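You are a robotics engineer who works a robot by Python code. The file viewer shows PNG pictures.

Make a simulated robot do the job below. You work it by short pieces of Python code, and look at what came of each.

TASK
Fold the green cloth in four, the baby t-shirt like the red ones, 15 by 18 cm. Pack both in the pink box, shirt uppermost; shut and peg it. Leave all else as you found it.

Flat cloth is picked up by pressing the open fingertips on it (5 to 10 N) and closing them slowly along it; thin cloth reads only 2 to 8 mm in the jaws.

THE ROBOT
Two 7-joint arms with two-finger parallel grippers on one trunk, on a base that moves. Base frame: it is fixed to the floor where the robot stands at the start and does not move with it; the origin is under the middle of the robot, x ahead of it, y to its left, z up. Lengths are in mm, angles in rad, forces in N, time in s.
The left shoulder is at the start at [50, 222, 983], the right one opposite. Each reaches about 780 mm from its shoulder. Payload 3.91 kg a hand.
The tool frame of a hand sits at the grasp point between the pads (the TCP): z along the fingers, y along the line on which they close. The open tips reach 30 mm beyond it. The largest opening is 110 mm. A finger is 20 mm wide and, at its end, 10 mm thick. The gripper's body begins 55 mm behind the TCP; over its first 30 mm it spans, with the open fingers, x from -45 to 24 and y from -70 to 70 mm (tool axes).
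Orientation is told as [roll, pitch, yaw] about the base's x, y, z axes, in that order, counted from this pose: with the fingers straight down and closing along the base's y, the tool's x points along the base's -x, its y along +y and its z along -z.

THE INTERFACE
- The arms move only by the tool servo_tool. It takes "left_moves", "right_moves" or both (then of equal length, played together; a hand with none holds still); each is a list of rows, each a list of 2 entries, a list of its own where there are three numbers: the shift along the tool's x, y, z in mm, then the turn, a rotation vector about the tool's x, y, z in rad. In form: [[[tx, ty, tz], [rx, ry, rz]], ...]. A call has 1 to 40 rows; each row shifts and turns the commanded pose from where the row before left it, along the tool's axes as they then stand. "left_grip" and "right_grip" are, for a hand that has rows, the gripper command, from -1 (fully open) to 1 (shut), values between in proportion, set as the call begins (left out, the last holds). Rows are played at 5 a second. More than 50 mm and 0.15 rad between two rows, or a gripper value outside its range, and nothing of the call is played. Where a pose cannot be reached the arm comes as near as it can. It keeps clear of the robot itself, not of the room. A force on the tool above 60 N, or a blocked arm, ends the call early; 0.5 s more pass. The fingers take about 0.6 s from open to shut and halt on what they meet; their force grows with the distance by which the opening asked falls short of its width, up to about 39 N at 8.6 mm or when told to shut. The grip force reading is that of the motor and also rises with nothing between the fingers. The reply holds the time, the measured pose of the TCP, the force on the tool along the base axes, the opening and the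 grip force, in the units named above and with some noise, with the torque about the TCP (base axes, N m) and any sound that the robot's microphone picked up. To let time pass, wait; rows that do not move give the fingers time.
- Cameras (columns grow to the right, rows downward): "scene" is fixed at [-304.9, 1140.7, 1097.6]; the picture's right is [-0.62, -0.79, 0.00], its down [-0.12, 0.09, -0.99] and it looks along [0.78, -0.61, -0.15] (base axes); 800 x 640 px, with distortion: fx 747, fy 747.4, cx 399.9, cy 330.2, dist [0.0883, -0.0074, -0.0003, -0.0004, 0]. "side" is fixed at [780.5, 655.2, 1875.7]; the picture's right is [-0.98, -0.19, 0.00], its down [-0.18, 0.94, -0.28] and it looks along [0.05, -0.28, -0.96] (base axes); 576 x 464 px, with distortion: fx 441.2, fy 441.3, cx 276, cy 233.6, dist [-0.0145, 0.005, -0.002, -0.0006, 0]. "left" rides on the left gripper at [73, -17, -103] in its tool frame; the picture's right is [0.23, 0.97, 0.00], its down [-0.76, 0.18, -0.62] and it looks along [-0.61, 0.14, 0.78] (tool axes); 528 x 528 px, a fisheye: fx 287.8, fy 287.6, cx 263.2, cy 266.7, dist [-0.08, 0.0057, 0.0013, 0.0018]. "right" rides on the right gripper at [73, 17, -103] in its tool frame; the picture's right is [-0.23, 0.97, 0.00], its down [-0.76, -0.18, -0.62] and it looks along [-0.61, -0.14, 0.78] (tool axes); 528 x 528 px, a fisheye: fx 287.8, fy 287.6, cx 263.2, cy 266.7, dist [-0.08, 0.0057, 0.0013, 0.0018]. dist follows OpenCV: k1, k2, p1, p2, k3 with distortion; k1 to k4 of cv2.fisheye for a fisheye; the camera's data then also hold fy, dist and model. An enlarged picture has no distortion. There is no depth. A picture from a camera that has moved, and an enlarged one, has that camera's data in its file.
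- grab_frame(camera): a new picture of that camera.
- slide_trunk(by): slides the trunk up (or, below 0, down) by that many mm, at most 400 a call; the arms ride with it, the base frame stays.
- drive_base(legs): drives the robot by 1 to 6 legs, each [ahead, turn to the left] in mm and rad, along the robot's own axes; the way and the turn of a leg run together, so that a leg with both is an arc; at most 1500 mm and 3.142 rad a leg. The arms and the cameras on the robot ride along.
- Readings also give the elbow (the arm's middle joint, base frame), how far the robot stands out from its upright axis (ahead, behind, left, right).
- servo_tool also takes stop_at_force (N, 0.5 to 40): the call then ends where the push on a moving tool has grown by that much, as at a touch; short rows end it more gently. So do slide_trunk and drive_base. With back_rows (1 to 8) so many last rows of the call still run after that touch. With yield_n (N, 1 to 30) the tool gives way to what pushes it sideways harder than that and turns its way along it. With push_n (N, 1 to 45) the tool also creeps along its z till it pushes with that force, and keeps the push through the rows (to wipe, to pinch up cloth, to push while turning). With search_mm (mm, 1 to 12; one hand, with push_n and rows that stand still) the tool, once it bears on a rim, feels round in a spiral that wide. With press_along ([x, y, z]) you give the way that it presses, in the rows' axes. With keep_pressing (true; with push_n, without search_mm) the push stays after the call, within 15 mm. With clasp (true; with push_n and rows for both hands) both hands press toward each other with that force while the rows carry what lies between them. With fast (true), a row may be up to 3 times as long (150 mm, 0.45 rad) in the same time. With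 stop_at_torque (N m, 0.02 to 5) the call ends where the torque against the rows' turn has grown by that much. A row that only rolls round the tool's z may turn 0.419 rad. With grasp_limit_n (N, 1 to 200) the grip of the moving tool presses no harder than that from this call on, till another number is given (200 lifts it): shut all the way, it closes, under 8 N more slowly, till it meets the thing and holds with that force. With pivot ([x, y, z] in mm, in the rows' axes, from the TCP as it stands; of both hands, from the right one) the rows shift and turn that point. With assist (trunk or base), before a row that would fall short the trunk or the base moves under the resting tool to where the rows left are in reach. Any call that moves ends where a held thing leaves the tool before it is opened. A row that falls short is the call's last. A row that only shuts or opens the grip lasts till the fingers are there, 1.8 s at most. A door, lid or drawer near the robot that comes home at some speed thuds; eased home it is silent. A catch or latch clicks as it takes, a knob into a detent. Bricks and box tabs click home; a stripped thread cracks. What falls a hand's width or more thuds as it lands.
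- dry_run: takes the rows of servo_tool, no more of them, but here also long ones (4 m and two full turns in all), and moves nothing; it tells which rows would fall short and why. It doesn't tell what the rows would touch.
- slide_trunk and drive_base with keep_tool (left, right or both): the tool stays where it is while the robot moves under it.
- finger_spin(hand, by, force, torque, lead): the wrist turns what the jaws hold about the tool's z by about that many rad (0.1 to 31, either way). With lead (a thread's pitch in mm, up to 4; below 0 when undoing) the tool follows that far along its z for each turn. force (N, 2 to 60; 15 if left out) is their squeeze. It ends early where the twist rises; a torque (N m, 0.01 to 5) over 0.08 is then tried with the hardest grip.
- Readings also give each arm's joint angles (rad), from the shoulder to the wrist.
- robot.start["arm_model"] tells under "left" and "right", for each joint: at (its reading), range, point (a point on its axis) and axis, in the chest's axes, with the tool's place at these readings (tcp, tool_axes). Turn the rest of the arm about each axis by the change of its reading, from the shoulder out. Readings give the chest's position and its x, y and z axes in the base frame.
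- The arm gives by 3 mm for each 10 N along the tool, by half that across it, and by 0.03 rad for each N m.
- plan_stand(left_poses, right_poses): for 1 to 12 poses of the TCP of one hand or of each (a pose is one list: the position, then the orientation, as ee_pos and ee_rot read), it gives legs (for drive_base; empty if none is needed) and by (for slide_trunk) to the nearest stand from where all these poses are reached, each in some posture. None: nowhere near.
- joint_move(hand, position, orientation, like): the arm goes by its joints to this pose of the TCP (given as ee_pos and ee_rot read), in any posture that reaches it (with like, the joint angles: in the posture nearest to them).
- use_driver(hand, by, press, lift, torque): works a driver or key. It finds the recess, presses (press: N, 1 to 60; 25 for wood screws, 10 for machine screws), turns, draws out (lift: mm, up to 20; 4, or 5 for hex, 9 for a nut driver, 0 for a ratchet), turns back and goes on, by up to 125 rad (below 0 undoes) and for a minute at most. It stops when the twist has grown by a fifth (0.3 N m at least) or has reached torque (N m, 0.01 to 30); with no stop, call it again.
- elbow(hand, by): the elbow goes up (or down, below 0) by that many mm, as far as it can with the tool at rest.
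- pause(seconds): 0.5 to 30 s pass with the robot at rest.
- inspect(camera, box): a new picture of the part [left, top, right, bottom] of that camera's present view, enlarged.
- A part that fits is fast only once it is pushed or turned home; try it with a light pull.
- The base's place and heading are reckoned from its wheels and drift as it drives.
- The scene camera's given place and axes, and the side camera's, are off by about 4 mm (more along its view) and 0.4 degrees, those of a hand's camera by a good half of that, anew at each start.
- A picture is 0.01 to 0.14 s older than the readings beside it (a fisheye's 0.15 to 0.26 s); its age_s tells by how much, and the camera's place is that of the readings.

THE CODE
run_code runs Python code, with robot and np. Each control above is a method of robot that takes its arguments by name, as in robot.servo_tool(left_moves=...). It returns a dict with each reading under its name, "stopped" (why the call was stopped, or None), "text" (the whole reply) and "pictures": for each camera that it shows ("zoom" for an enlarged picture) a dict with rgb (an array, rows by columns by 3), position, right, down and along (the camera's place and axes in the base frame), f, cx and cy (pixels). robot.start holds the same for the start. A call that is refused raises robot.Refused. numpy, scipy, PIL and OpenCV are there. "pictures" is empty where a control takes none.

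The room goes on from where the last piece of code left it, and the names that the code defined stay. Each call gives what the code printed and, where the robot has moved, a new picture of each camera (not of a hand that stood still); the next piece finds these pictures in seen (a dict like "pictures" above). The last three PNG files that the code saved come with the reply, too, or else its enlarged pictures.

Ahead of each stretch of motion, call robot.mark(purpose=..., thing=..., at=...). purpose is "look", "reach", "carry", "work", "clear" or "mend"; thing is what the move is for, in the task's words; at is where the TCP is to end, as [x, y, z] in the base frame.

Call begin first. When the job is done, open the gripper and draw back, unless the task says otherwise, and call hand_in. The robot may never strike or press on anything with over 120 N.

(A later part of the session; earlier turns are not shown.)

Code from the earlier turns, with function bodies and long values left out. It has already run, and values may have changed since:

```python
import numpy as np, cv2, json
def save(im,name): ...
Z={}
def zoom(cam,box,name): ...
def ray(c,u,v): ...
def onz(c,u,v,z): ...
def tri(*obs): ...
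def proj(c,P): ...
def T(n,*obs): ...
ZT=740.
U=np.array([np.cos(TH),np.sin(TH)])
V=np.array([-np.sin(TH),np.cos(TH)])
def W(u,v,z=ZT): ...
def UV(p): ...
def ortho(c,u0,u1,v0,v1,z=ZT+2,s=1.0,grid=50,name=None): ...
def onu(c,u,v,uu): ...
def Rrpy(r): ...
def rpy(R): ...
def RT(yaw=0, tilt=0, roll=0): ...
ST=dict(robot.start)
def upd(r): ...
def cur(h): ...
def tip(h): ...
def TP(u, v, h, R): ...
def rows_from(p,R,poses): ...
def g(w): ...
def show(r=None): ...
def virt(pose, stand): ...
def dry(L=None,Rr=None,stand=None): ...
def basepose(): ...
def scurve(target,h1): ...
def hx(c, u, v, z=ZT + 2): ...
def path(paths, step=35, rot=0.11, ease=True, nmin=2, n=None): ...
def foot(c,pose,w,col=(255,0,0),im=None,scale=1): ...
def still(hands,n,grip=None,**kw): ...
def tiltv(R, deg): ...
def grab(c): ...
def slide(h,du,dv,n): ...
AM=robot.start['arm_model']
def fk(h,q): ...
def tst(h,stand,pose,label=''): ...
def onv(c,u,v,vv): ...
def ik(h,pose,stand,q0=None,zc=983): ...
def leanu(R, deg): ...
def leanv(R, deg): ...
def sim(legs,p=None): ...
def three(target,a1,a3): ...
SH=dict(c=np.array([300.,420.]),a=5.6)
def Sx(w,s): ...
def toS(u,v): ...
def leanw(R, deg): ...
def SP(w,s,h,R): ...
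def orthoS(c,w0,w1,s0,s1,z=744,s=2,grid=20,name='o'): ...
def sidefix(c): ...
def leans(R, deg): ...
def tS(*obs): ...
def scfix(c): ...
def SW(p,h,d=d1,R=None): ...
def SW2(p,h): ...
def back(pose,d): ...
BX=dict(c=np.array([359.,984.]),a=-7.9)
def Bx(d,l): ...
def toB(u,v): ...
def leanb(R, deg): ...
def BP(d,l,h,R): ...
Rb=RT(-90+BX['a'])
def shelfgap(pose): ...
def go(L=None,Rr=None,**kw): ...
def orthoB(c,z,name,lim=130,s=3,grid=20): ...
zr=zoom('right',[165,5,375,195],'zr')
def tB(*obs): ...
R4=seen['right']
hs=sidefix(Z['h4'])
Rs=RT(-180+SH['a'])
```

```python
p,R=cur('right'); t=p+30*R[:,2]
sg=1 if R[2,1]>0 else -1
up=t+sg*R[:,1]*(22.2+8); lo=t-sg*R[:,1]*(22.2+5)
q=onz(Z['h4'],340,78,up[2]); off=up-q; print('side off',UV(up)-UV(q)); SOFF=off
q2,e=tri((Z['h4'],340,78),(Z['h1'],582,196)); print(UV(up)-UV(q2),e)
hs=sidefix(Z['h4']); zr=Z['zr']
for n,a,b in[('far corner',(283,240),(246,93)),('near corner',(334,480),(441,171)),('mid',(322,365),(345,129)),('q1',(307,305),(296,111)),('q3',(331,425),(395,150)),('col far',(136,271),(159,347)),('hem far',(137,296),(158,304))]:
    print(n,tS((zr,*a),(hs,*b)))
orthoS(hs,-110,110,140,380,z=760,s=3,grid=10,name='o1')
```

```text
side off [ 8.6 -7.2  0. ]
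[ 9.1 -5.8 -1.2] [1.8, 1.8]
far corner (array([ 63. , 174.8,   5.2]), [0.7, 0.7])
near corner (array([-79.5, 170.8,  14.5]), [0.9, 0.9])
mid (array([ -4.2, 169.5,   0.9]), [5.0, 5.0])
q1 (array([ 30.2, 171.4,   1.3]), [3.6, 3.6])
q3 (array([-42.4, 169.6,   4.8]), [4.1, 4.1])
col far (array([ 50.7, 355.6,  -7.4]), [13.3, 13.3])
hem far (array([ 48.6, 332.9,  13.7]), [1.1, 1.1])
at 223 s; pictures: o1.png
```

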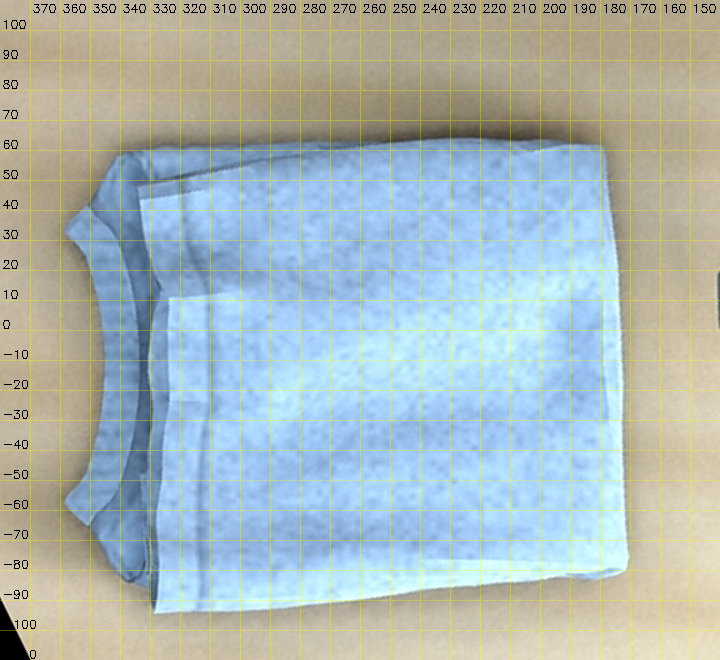

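```python
SH['c']=Sx(-10+173*np.tan(np.radians(2)),0); SH['a']=6.0
Rs=RT(-180+SH['a']); Rq=leans(Rs,-3)
robot.mark(purpose='reach',thing='baby t-shirt',at=SP(0,184,4,Rq)[0].tolist())
r=go(None,[SP(0,172,48,leans(Rs,-18)),SP(0,183,30,Rq),SP(0,183.5,9,Rq)],rg=g(33),step=14,rot=0.12)
r=still(['right'],6,push_n=8)
zoom('right',[140,70,400,330],'zr'); zoom('scene',[280,340,440,430],'h1')
```

```text
t 225.3 stopped: None
left tip [ -11.8 1365.4  219.6] rpy [-0.2 -0.1 38.1] F [0.1, 2.5, 1.3] w 60.0 gf 0.2 elb [-239.9 1501.4 1065. ]
right tip [217.2 567.7   9.2] rpy [  -3.3    0.1 -174.2] F [0.5, -0.6, 0.7] w 33.6 gf 0.4 elb [-66.1 506.1 955. ]
base [-246.4  991.9] 19.8 chest z 983.6
['stops so far: 1']
t 226.8 stopped: None
left tip [ -12.2 1365.7  219.4] rpy [-0.2 -0.1 38.1] F [0.1, 2.4, 1.2] w 60.0 gf 0.1 elb [-239.9 1501.4 1065. ]
right tip [217.3 568.5   5.6] rpy [  -3.5    0.2 -174.1] F [-0.2, -0.7, 7.9] w 33.3 gf 0.0 elb [-66.1 506.1 955. ]
base [-246.4  991.9] 19.8 chest z 983.7
['stops so far: 1']
at 227 s; pictures: scene, right, side, zr.png, h1.png
```

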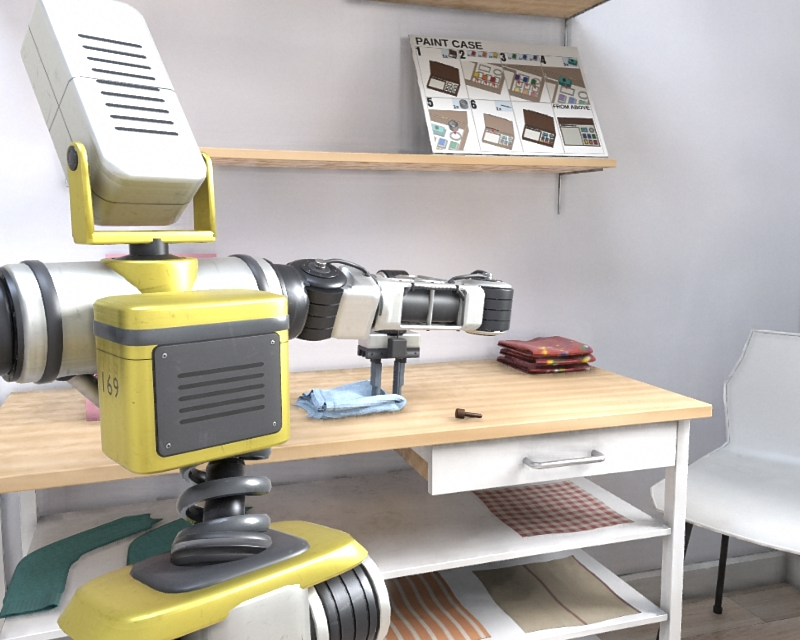

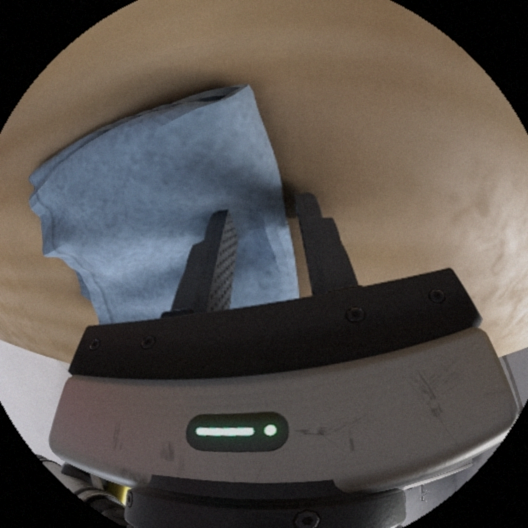

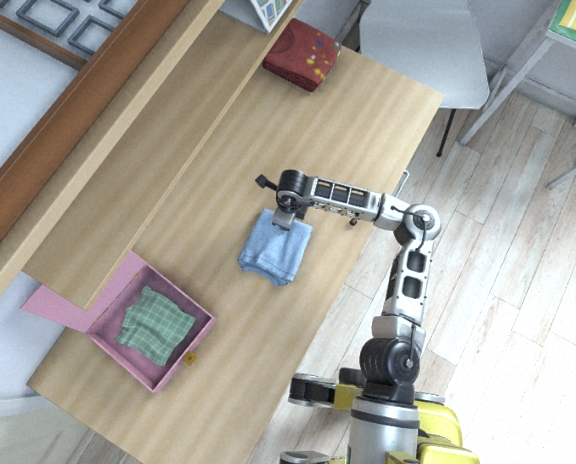

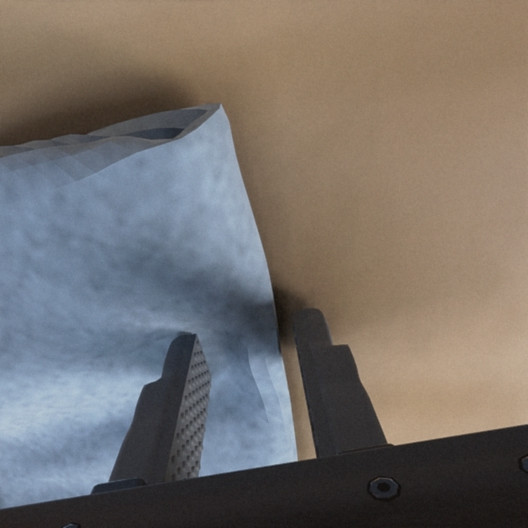

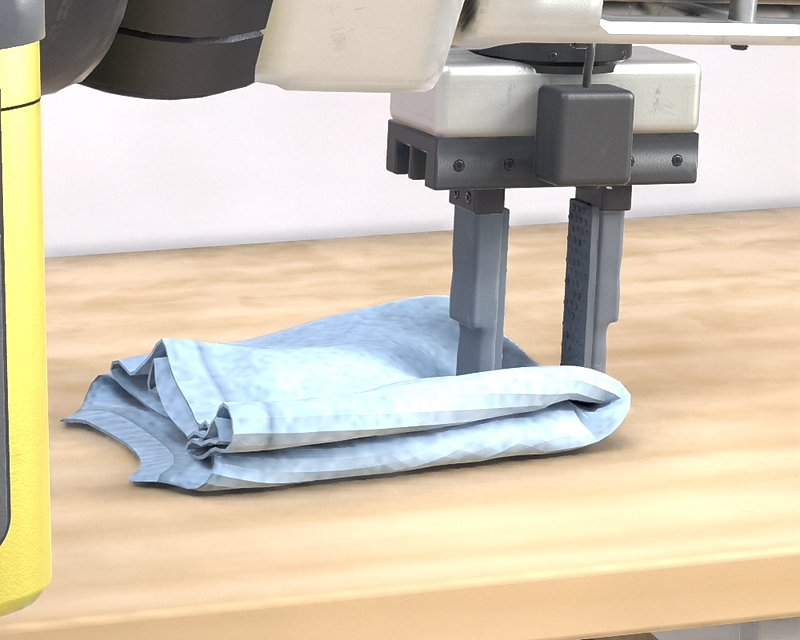

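```python
import inspect as _i
show()
print(BX, SH)
```

```text
left tip [ -12.2 1365.7  219.4] rpy [-0.2 -0.1 38.1] F [0.1, 2.4, 1.2] w 60.0 gf 0.1 elb [-239.9 1501.4 1065. ]
right tip [217.3 568.5   5.6] rpy [  -3.5    0.2 -174.1] F [-0.2, -0.7, 7.9] w 33.3 gf 0.0 elb [-66.1 506.1 955. ]
base [-246.4  991.9] 19.8 chest z 983.7
{'c': array([377.4, 969. ]), 'a': -9.0} {'c': array([235.9, 384.8]), 'a': 6.0}
at 227 s; pictures: none, as the robot has not moved
```

```python
for c in ['right','side','scene']:
    p=grab(c); Z[c]=p; save(p['rgb'],c+'_now.png')
```

```text
at 227 s; pictures: right_now.png, side_now.png, scene_now.png
```

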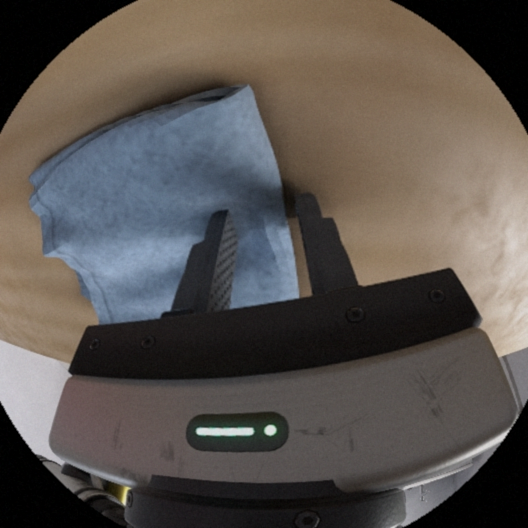

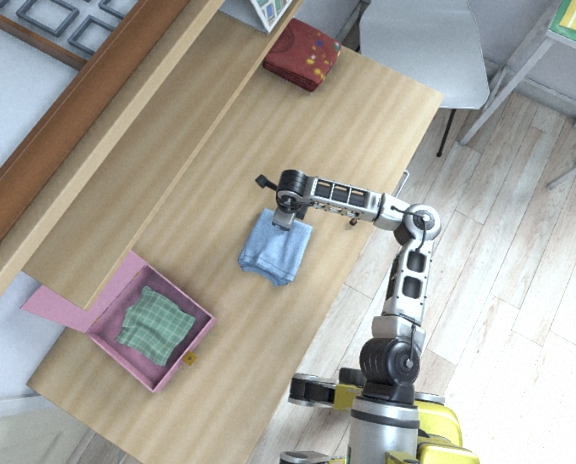

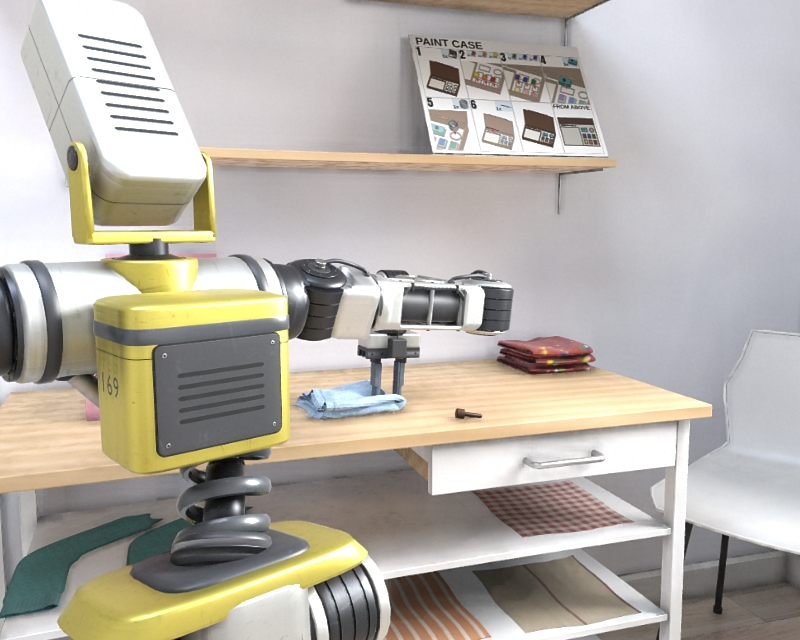

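```python
robot.mark(purpose='work',thing='baby t-shirt: pinch its fold',at=[float(x) for x in cur('right')[0]])
r=still(['right'],2,grip=1,push_n=8)
```

```text
t 228.7 stopped: None
left tip [ -12.3 1365.9  219.4] rpy [-0.2 -0.1 38.1] F [0.1, 2.5, 1.3] w 60.0 gf 0.1 elb [-239.9 1501.4 1065. ]
right tip [217.7 569.1   5.2] rpy [  -3.     0.4 -173.9] F [-0.9, 0.3, 7.9] w 3.2 gf 38.9 elb [-66.1 506.1 956. ]
base [-246.4  991.9] 19.8 chest z 983.7
['stops so far: 1']
at 229 s; pictures: scene, right, side
```

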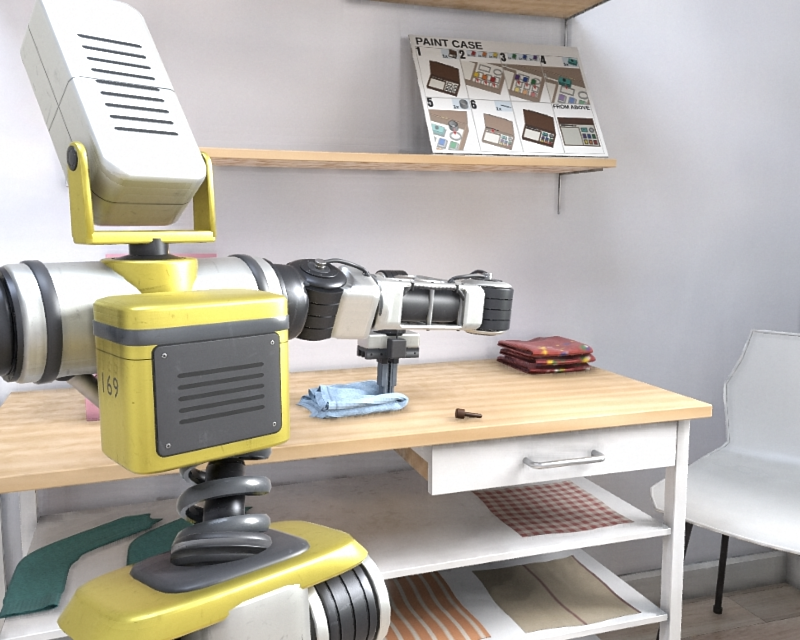

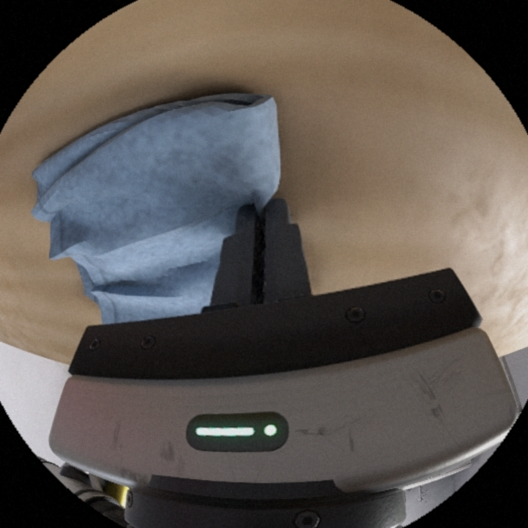

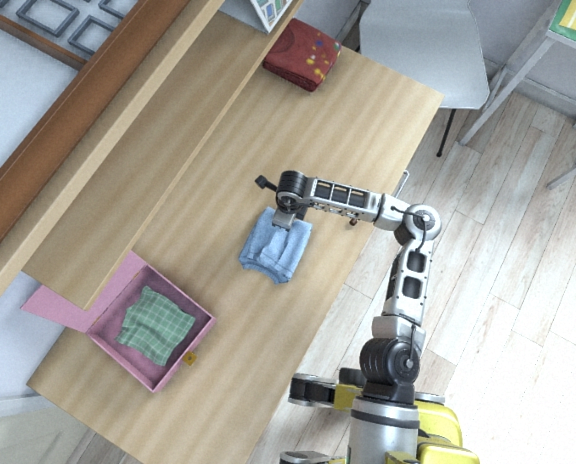

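```python
print(toS(*UV(tip('right'))[:2]))
Rs_=RT(-174)
wp=[SP(0,190,45,Rs_),SP(0,228,115,Rs_),SP(0,285,175,RT(-170)),SP(0,335,215,RT(-160))]
robot.mark(purpose='carry',thing='baby t-shirt to the pink box',at=[float(x) for x in wp[-1][0]])
r=go(None,wp,step=28)
```

```text
[  1.1 185.2]
t 234.0 stopped: None
left tip [ -11.7 1365.4  219.6] rpy [-0.1 -0.1 38.1] F [-1.1, 1.3, 0.1] w 60.0 gf 0.1 elb [-239.9 1501.4 1065. ]
right tip [201.4 717.4 212.1] rpy [  -0.2   -0.5 -160.1] F [0.6, -1.2, -0.6] w 3.2 gf 38.6 elb [ -37.1  560.4 1142. ]
base [-246.4  991.9] 19.8 chest z 983.9
['stops so far: 1']
at 234 s; pictures: scene, right, side
```

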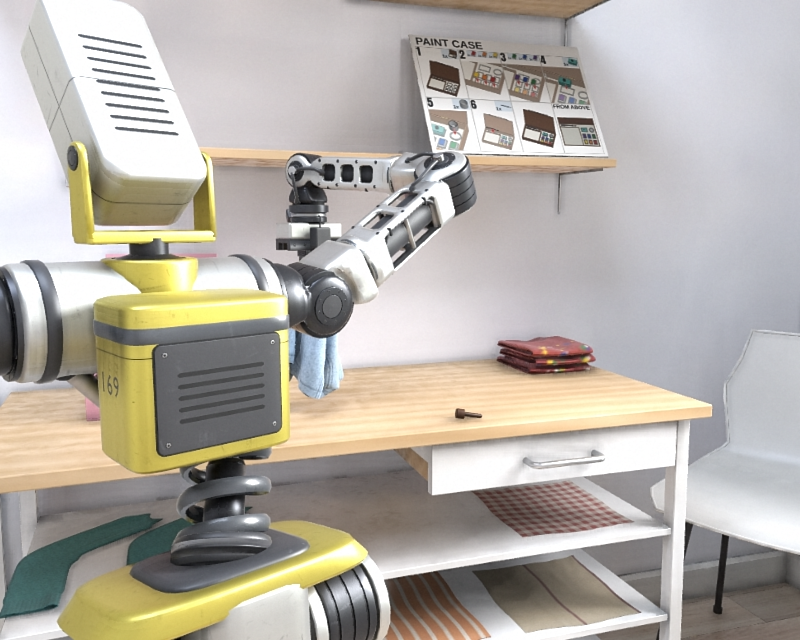

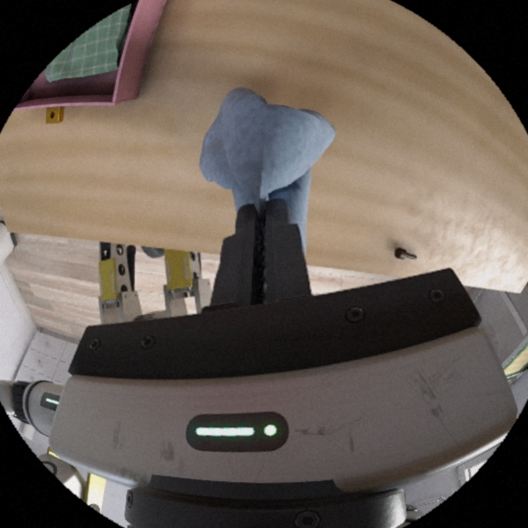

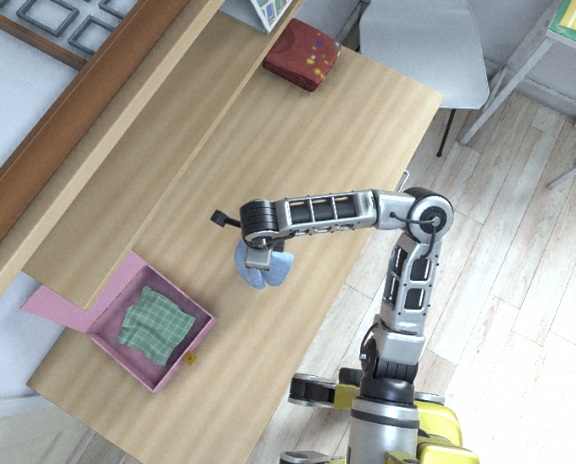

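```python
zoom('scene',[250,280,390,420],'zs'); zoom('side',[205,205,325,325],'zd'); zoom('right',[170,60,370,260],'zr')
```

```text
at 237 s; pictures: zs.png, zd.png, zr.png
```

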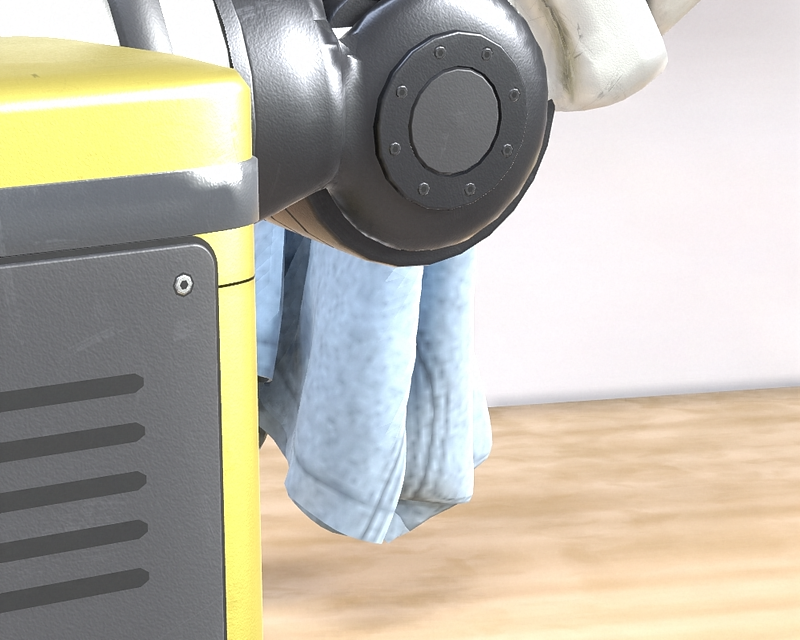

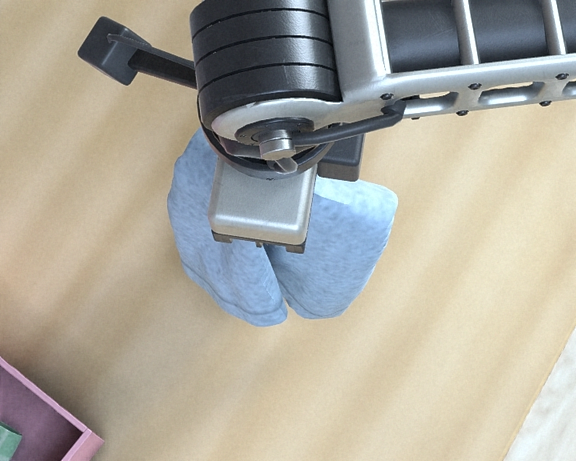

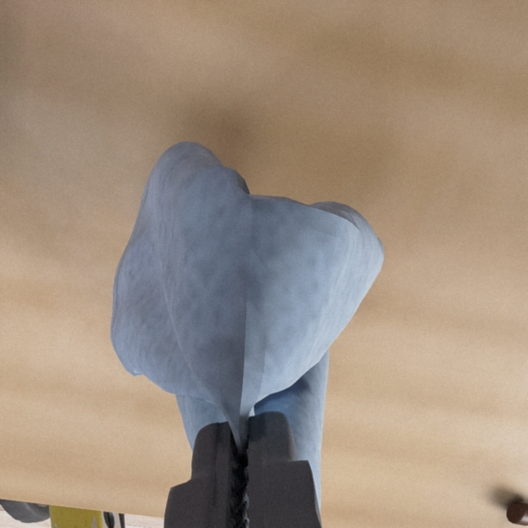

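```python
for px in [(385,543),(290,495),(470,500),(490,450),(265,380)]:
    o,d=ray(Z['zs'],*px)
    out=[]
    for vv in (680,700,720,740):
        a=UV(o); b=UV(o+d*1000); t=(vv-a[1])/(b[1]-a[1]); q=a+t*(b-a); out.append(np.round(q-[0,0,ZT]))
    print(px,out)
sd=sidefix(Z['zd'])
for px in [(168,205),(190,275),(265,325),(320,318),(375,265),(397,195),(200,130)]:
    print(px,[np.round(UV(onz(sd,*px,ZT+h))[:2]) for h in (40,80,120)])
```

```text
(385, 543) [array([341., 680., -12.]), array([252., 700.,  10.]), array([164., 720.,  32.]), array([ 76., 740.,  54.])]
(290, 495) [array([557., 680., -37.]), array([455., 700., -13.]), array([354., 720.,  10.]), array([253., 740.,  34.])]
(470, 500) [array([185., 680.,  42.]), array([106., 700.,  61.]), array([ 27., 720.,  80.]), array([-52., 740.,  99.])]
(490, 450) [array([152., 680.,  70.]), array([ 75., 700.,  87.]), array([ -2., 720., 104.]), array([-79., 740., 121.])]
(265, 380) [array([617., 680.,  12.]), array([512., 700.,  32.]), array([407., 720.,  53.]), array([303., 740.,  74.])]
(168, 205) [array([282., 730.]), array([274., 736.]), array([266., 743.])]
(190, 275) [array([245., 763.]), array([238., 768.]), array([232., 773.])]
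(265, 325) [array([186., 767.]), array([181., 772.]), array([177., 777.])]
(320, 318) [array([157., 745.]), array([153., 751.]), array([150., 756.])]
(375, 265) [array([143., 697.]), array([140., 704.]), array([137., 712.])]
(397, 195) [array([154., 648.]), array([150., 657.]), array([147., 667.])]
(200, 130) [array([291., 675.]), array([282., 684.]), array([274., 692.])]
at 237 s; pictures: none, as the robot has not moved
```

```python
wp=[TP(208,815,266,leanb(RT(-132),-8)),BP(-72,-32,278,leanb(RT(-104),-24)),BP(5,-2,247,leanb(Rb,-33)),BP(48,0,214,leanb(Rb,-34))]
o=path({'right':wp},35,0.11,True); print(len(o['right']),[round(shelfgap(p)) for p in o['right']])
ok=go(None,wp,test=True)
if ok and min(shelfgap(p) for p in o['right'])>18:
    robot.mark(purpose='carry',thing='baby t-shirt into the pink box',at=[float(x) for x in wp[-1][0]])
    r=go(None,wp)
```

```text
18 [99, 104, 109, 113, 116, 118, 117, 115, 109, 98, 84, 68, 52, 41, 38, 26, 21, 21]
18 rows: every row is in reach
t 241.0 stopped: None
left tip [ -11.8 1365.4  219.6] rpy [-0.2 -0.1 38.1] F [-0.3, 1.1, 0.2] w 60.0 gf 0.1 elb [-239.9 1501.4 1064. ]
right tip [425.4 959.5 214.6] rpy [ 34.2   0.2 -99.2] F [1.2, 1.7, -0.7] w 3.2 gf 38.6 elb [ 151.2  739.  1082. ]
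base [-246.4  991.9] 19.8 chest z 983.4
['stops so far: 1']
at 241 s; pictures: scene, right, side
```

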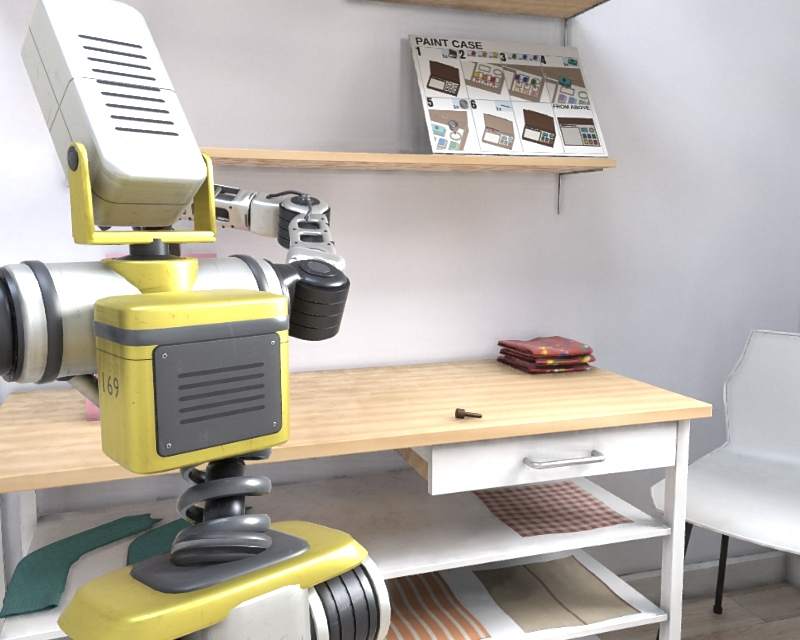

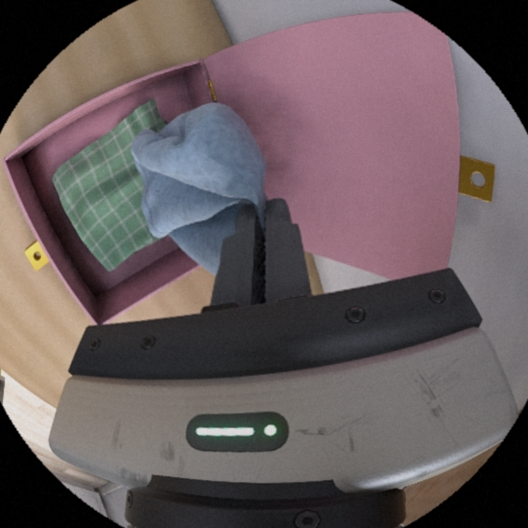

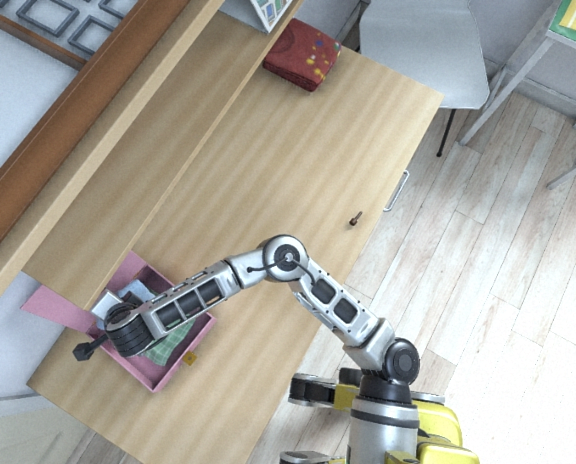

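```python
Z['hang_r']=seen['right']
zoom('right',[90,70,310,290],'zr'); zoom('side',[60,250,220,400],'zd'); zoom('left',[0,0,528,528],'zl')
```

```text
at 242 s; pictures: zr.png, zd.png, zl.png
```

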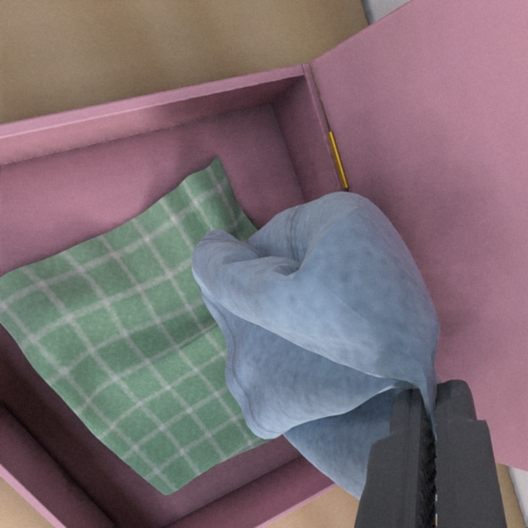

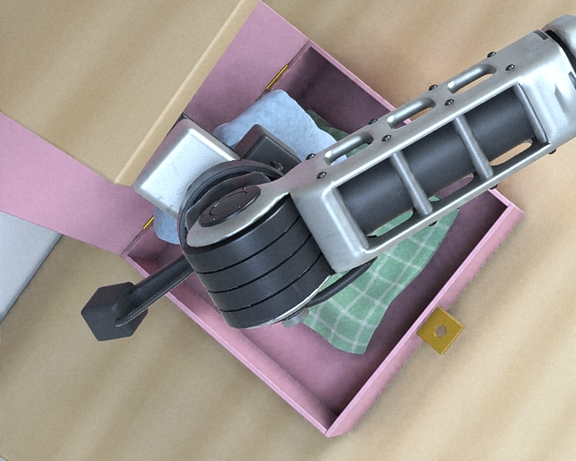

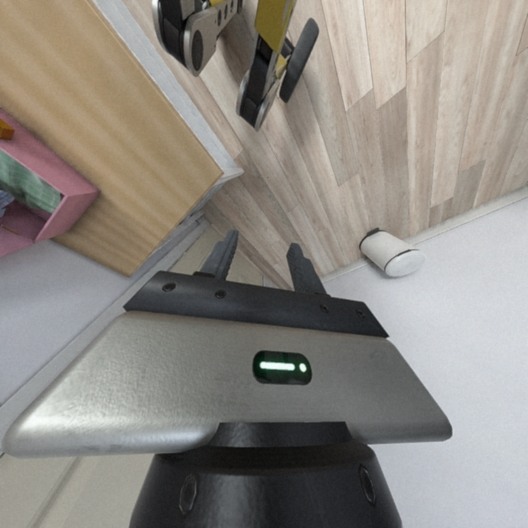

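```python
print(SOFF)
def onB(c,px,h):
    q=UV(onz(c,*px,ZT+h)); return np.round(toB(q[0],q[1]),1)
for px in [(205,240),(260,435),(230,380),(345,195),(270,225),(350,490),(305,65),(215,158),(168,492)]:
    print(px,[onB(Z['zr'],px,h) for h in (10,35,68,100,140)])
sd=dict(Z['zd']); sd['position']=np.array(sd['position'])+np.r_[22*U-11*V,0]
for px in [(275,92),(160,235),(215,135),(335,140),(310,43),(122,257),(330,436),(522,212),(440,330)]:
    print(px,[onB(sd,px,h) for h in (35,68,100,140)])
zoom('left',[0,130,110,260],'zl')
```

```text
[ 5.8 -9.6  0. ]
(205, 240) [array([34.8, 57.6]), array([31.1, 58.6]), array([26.3, 60.1]), array([21.6, 61.4]), array([15.7, 63.1])]
(260, 435) [array([  7.3, -66.8]), array([  5.8, -56.1]), array([  3.7, -42. ]), array([  1.7, -28.4]), array([ -0.7, -11.3])]
(230, 380) [array([  7.9, -21.8]), array([  6.3, -14.6]), array([ 4.2, -5.1]), array([2.2, 4.1]), array([-0.4, 15.6])]
(345, 195) [array([130.7,  57.2]), array([119.6,  58.3]), array([105. ,  59.8]), array([90.8, 61.2]), array([73.1, 62.9])]
(270, 225) [array([75.2, 54.5]), array([68.4, 55.8]), array([59.5, 57.6]), array([50.8, 59.2]), array([39.9, 61.3])]
(350, 490) [array([  51.7, -150.6]), array([  46.7, -133.4]), array([  40.2, -110.8]), array([ 33.8, -88.9]), array([ 25.8, -61.4])]
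(305, 65) [array([130.2, 121.8]), array([119.2, 117.9]), array([104.6, 112.8]), array([ 90.5, 107.8]), array([ 72.8, 101.6])]
(215, 158) [array([60.2, 92.4]), array([54.5, 90.8]), array([47.1, 88.6]), array([39.9, 86.6]), array([30.9, 84. ])]
(168, 492) [array([-66.1, -74.4]), array([-61.9, -63.1]), array([-56.5, -48.3]), array([-51.2, -33.8]), array([-44.6, -15.8])]
(275, 92) [array([115. , -53.9]), array([102.9, -55.9]), array([ 91.2, -57.8]), array([ 76.5, -60.2])]
(160, 235) [array([105.6,  87.9]), array([93.8, 81.7]), array([82.4, 75.6]), array([68.1, 68.1])]
(215, 135) [array([128.3,   2.8]), array([115.8,  -0.9]), array([103.7,  -4.5]), array([88.6, -9. ])]
(335, 140) [array([ 49. , -56.1]), array([ 38.9, -58.1]), array([ 29.1, -59.9]), array([ 16.8, -62.3])]
(310, 43) [array([ 121.2, -102.2]), array([ 108.9, -102.7]), array([  97. , -103.2]), array([  82.2, -103.9])]
(122, 257) [array([116.9, 119.2]), array([104.7, 112.1]), array([ 92.9, 105.1]), array([78.2, 96.4])]
(330, 436) [array([-105.6,  112.8]), array([-111. ,  105.8]), array([-116.3,   99. ]), array([-123. ,   90.6])]
(522, 212) [array([-108.5, -108.7]), array([-113.9, -109. ]), array([-119.1, -109.4]), array([-125.6, -109.8])]
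(440, 330) [array([-118.6,    1. ]), array([-123.7,   -2.6]), array([-128.6,   -6.2]), array([-134.8,  -10.6])]
at 242 s; pictures: zl.png
```

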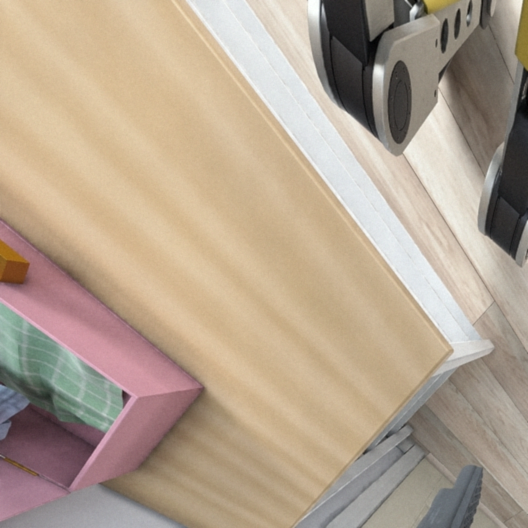

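```python
wp=[BP(78,0,207,leanb(Rb,-39)),BP(88,0,188,leanb(Rb,-40)),BP(72,0,163,leanb(Rb,-40)),BP(36,0,136,leanb(Rb,-39)),BP(-5,0,106,leanb(Rb,-38))]
o=path({'right':wp},22,0.11,True); print(len(o['right']),[round(shelfgap(p)) for p in o['right']])
ok=go(None,wp,test=True,step=22)
if ok and min(shelfgap(p) for p in o['right'])>18:
    robot.mark(purpose='carry',thing='baby t-shirt into the pink box',at=[float(x) for x in wp[-1][0]])
    r=go(None,wp,step=22)
```

```text
10 [20, 27, 40, 60, 81, 99, 116, 132, 145, 154]
10 rows: right hand would fall short: row 1 (row 1: joint 1, 2 at its end (1 is at the shoulder); short by 13.0 mm and 0.035 rad; another posture of the arm reaches the last pose; with assist the robot looks for a place from which the rows are in reach)
at 242 s; pictures: scene, side
```

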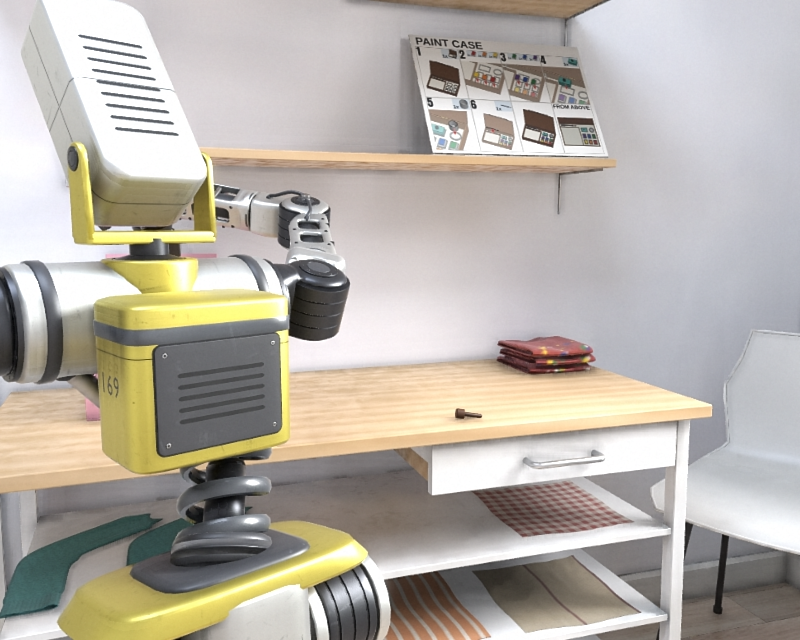

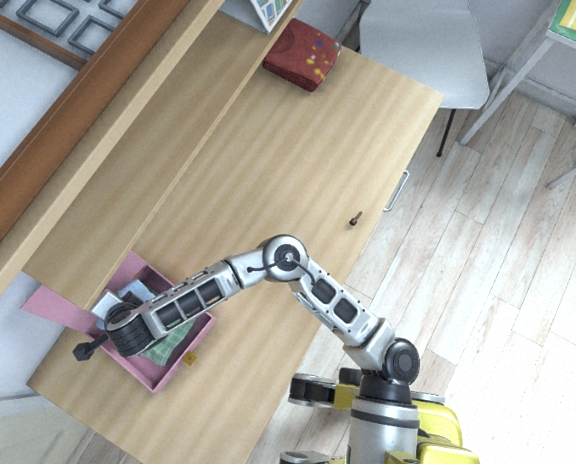

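```python
print(np.round(ST['right_joint angles'],2)); print(np.array(AM['right']['range']).round(2).tolist()); print(np.round(AM['right']['axis'],2).tolist()); print(np.round(AM['right']['point']).tolist())
print(ST['text'])
for a1,a2 in[(-36,-38),(-39,-40),(-42,-44),(-46,-48)]:
  for stp in (22,12):
    wp=[BP(74,0,205,leanb(Rb,a1)),BP(86,0,187,leanb(Rb,a2)),BP(72,0,163,leanb(Rb,a2)),BP(36,0,136,leanb(Rb,-39)),BP(-5,0,106,leanb(Rb,-38))]
    o=path({'right':wp},stp,0.11,True); print(a1,a2,stp,min(round(shelfgap(p)) for p in o['right']))
    go(None,wp,test=True,step=stp)
```

```text
[-1.2  2.6  1.4  1.3 -1.8  1.5 -0.4]
[[-1.15, 2.97], [-0.4, 2.57], [-2.57, 2.57], [0.03, 2.51], [-2.86, 2.86], [-2.01, 2.01], [-3.0, 3.0]]
[[0.0, -1.0, 0.0], [0.51, 0.0, -0.86], [0.77, -0.44, 0.46], [-0.49, 0.05, 0.87], [0.32, 0.94, 0.12], [-0.95, 0.32, -0.0], [0.0, 0.0, -1.0]]
[[50.0, -158.0, 0.0], [50.0, -222.0, 0.0], [119.0, -262.0, 41.0], [288.0, -336.0, 140.0], [334.0, -256.0, 160.0], [397.0, -72.0, 185.0], [397.0, -72.0, 130.0]]
time: 241.0
left_ee_pos: [868.6, 1110.5, 989.6]
left_ee_rot: [-0.003, -0.002, 0.335]
left_ft_force: [-0.3, 1.1, 0.2]
left_ft_torque: [-0.23, 0.0, 0.11]
left_grip_width: 60.0
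left_grasp_force: 0.1
left_joint angles: [2.138, 1.11, -1.548, 1.963, -1.112, 1.948, -1.871]
left_elbow: [697.0, 1313.0, 1064.0]
right_ee_pos: [1135.9, 592.6, 979.4]
right_ee_rot: [0.597, 0.004, -2.061]
right_ft_force: [1.2, 1.7, -0.7]
right_ft_torque: [-0.23, 0.33, -0.19]
right_grip_width: 3.2
right_grasp_force: 38.6
right_joint angles: [-1.173, 2.562, 1.44, 1.307, -1.831, 1.525, -0.374]
right_elbow: [820.0, 465.0, 1082.0]
right joints allow a turn about the tool's z of: [3.316, -2.618]
trunk travel left (down, up): [-226.0, 257.0]
robot x, y, heading: [525.8, 833.0, 0.015]
stands out: [640.0, 290.0, 540.0, 440.0]
chest position: [525.7, 830.9, 983.4]
chest axes: [[0.9999, 0.011, 0.0], [-0.011, 0.9999, 0.0001], [0.0, 0.0, 1.0]]
stops so far: 1
-36 -38 22 18
10 rows: right hand would fall short: row 1, 3 (row 1: joint 1, 2 at its end (1 is at the shoulder); short by 12.0 mm and 0.017 rad; another posture of the arm reaches the last pose; with assist the robot looks for a place from which the rows are in reach)
-36 -38 12 18
18 rows: right hand would fall short: row 1, 3 (row 1: joint 1, 2 at its end (1 is at the shoulder); short by 7.0 mm and 0.0 rad; another posture of the arm reaches the last pose; with assist the robot looks for a place from which the rows are in reach)
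-39 -40 22 23
10 rows: right hand would fall short: row 1 (row 1: joint 1, 2 at its end (1 is at the shoulder); short by 12.0 mm and 0.035 rad; another posture of the arm reaches the last pose; with assist the robot looks for a place from which the rows are in reach)
-39 -40 12 21
18 rows: right hand would fall short: row 2 (row 2: joint 1, 2 at its end (1 is at the shoulder); short by 8.0 mm and 0.017 rad; another posture of the arm reaches the last pose; with assist the robot looks for a place from which the rows are in reach)
-42 -44 22 27
10 rows: every row is in reach
-42 -44 12 24
18 rows: every row is in reach
-46 -48 22 28
11 rows: every row is in reach
-46 -48 12 27
18 rows: every row is in reach
at 242 s; pictures: scene, side
```

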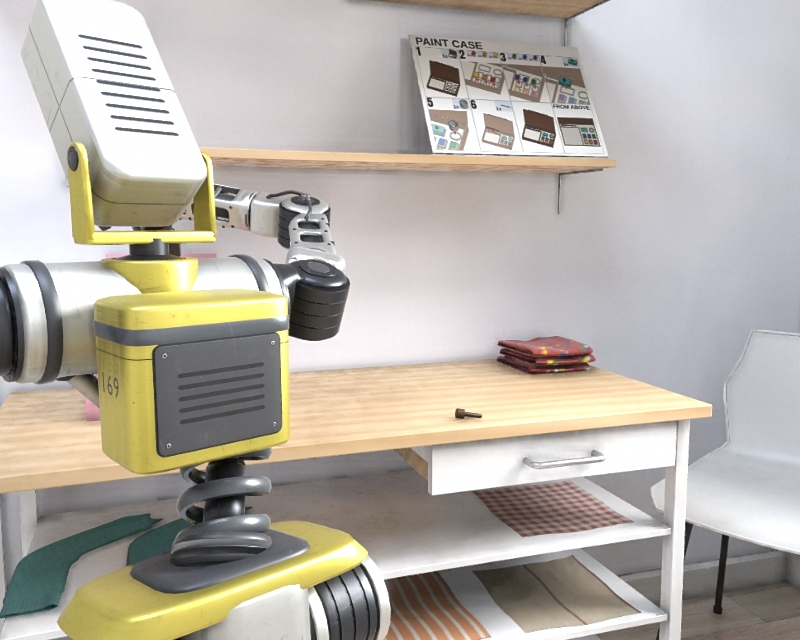

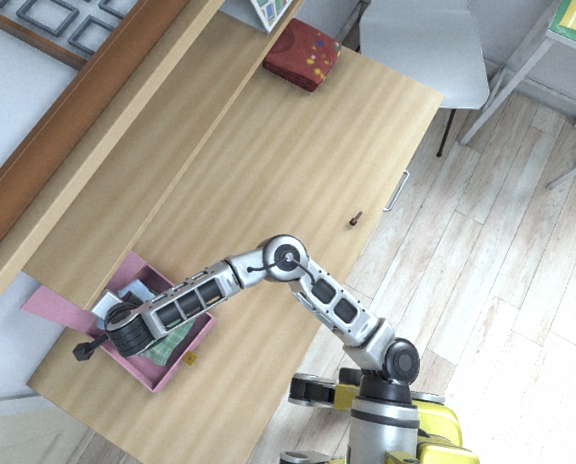

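```python
wp=[BP(74,0,205,leanb(Rb,-43)),BP(86,0,187,leanb(Rb,-46)),BP(72,0,163,leanb(Rb,-45)),BP(36,0,136,leanb(Rb,-42)),BP(-5,0,106,leanb(Rb,-40))]
robot.mark(purpose='carry',thing='baby t-shirt into the pink box',at=[float(x) for x in wp[-1][0]])
r=go(None,wp,step=20)
```

```text
t 244.7 stopped: None
left tip [ -11.9 1365.4  219.4] rpy [-0.1 -0.1 38.1] F [0.1, 1.3, 0.2] w 60.0 gf 0.0 elb [-239.9 1501.4 1065. ]
right tip [372.4 970.4 106.3] rpy [ 39.9  -0.1 -98.9] F [0.9, 1.8, 0.0] w 3.2 gf 39.7 elb [ 145.2  728.5 1093. ]
base [-246.4  991.9] 19.8 chest z 984.5
['stops so far: 1']
at 245 s; pictures: scene, right, side
```

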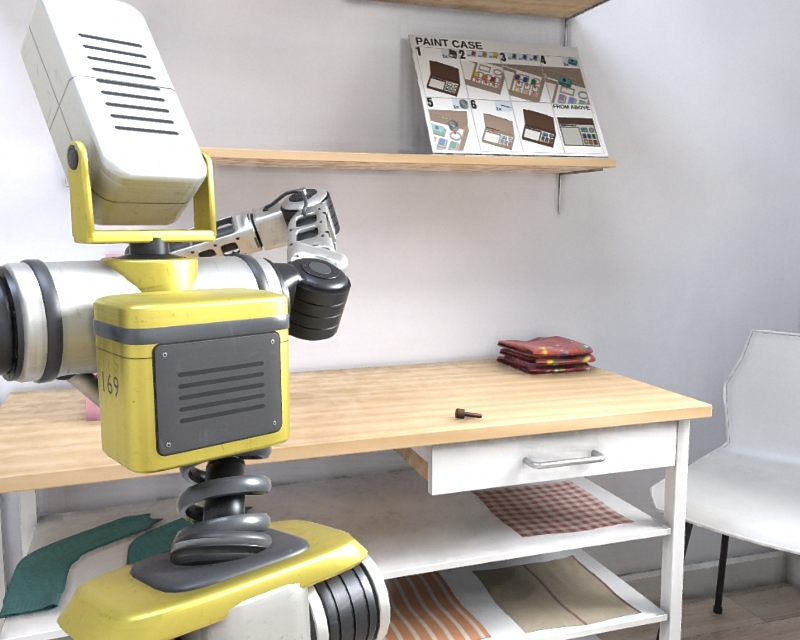

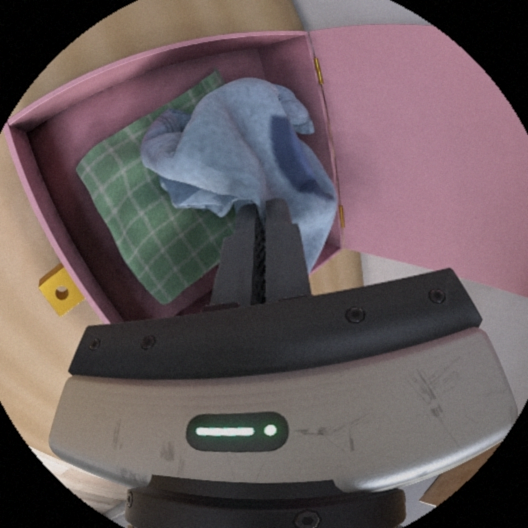

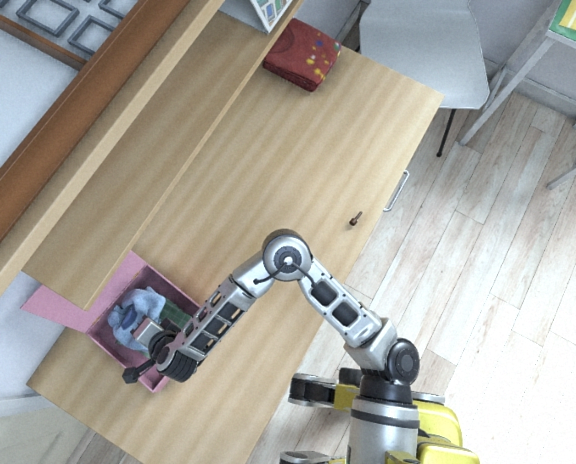

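```python
zoom('right',[110,50,360,300],'zr'); zoom('side',[80,265,200,385],'zd'); zoom('left',[0,130,110,260],'zl')
```

```text
at 245 s; pictures: zr.png, zd.png, zl.png
```

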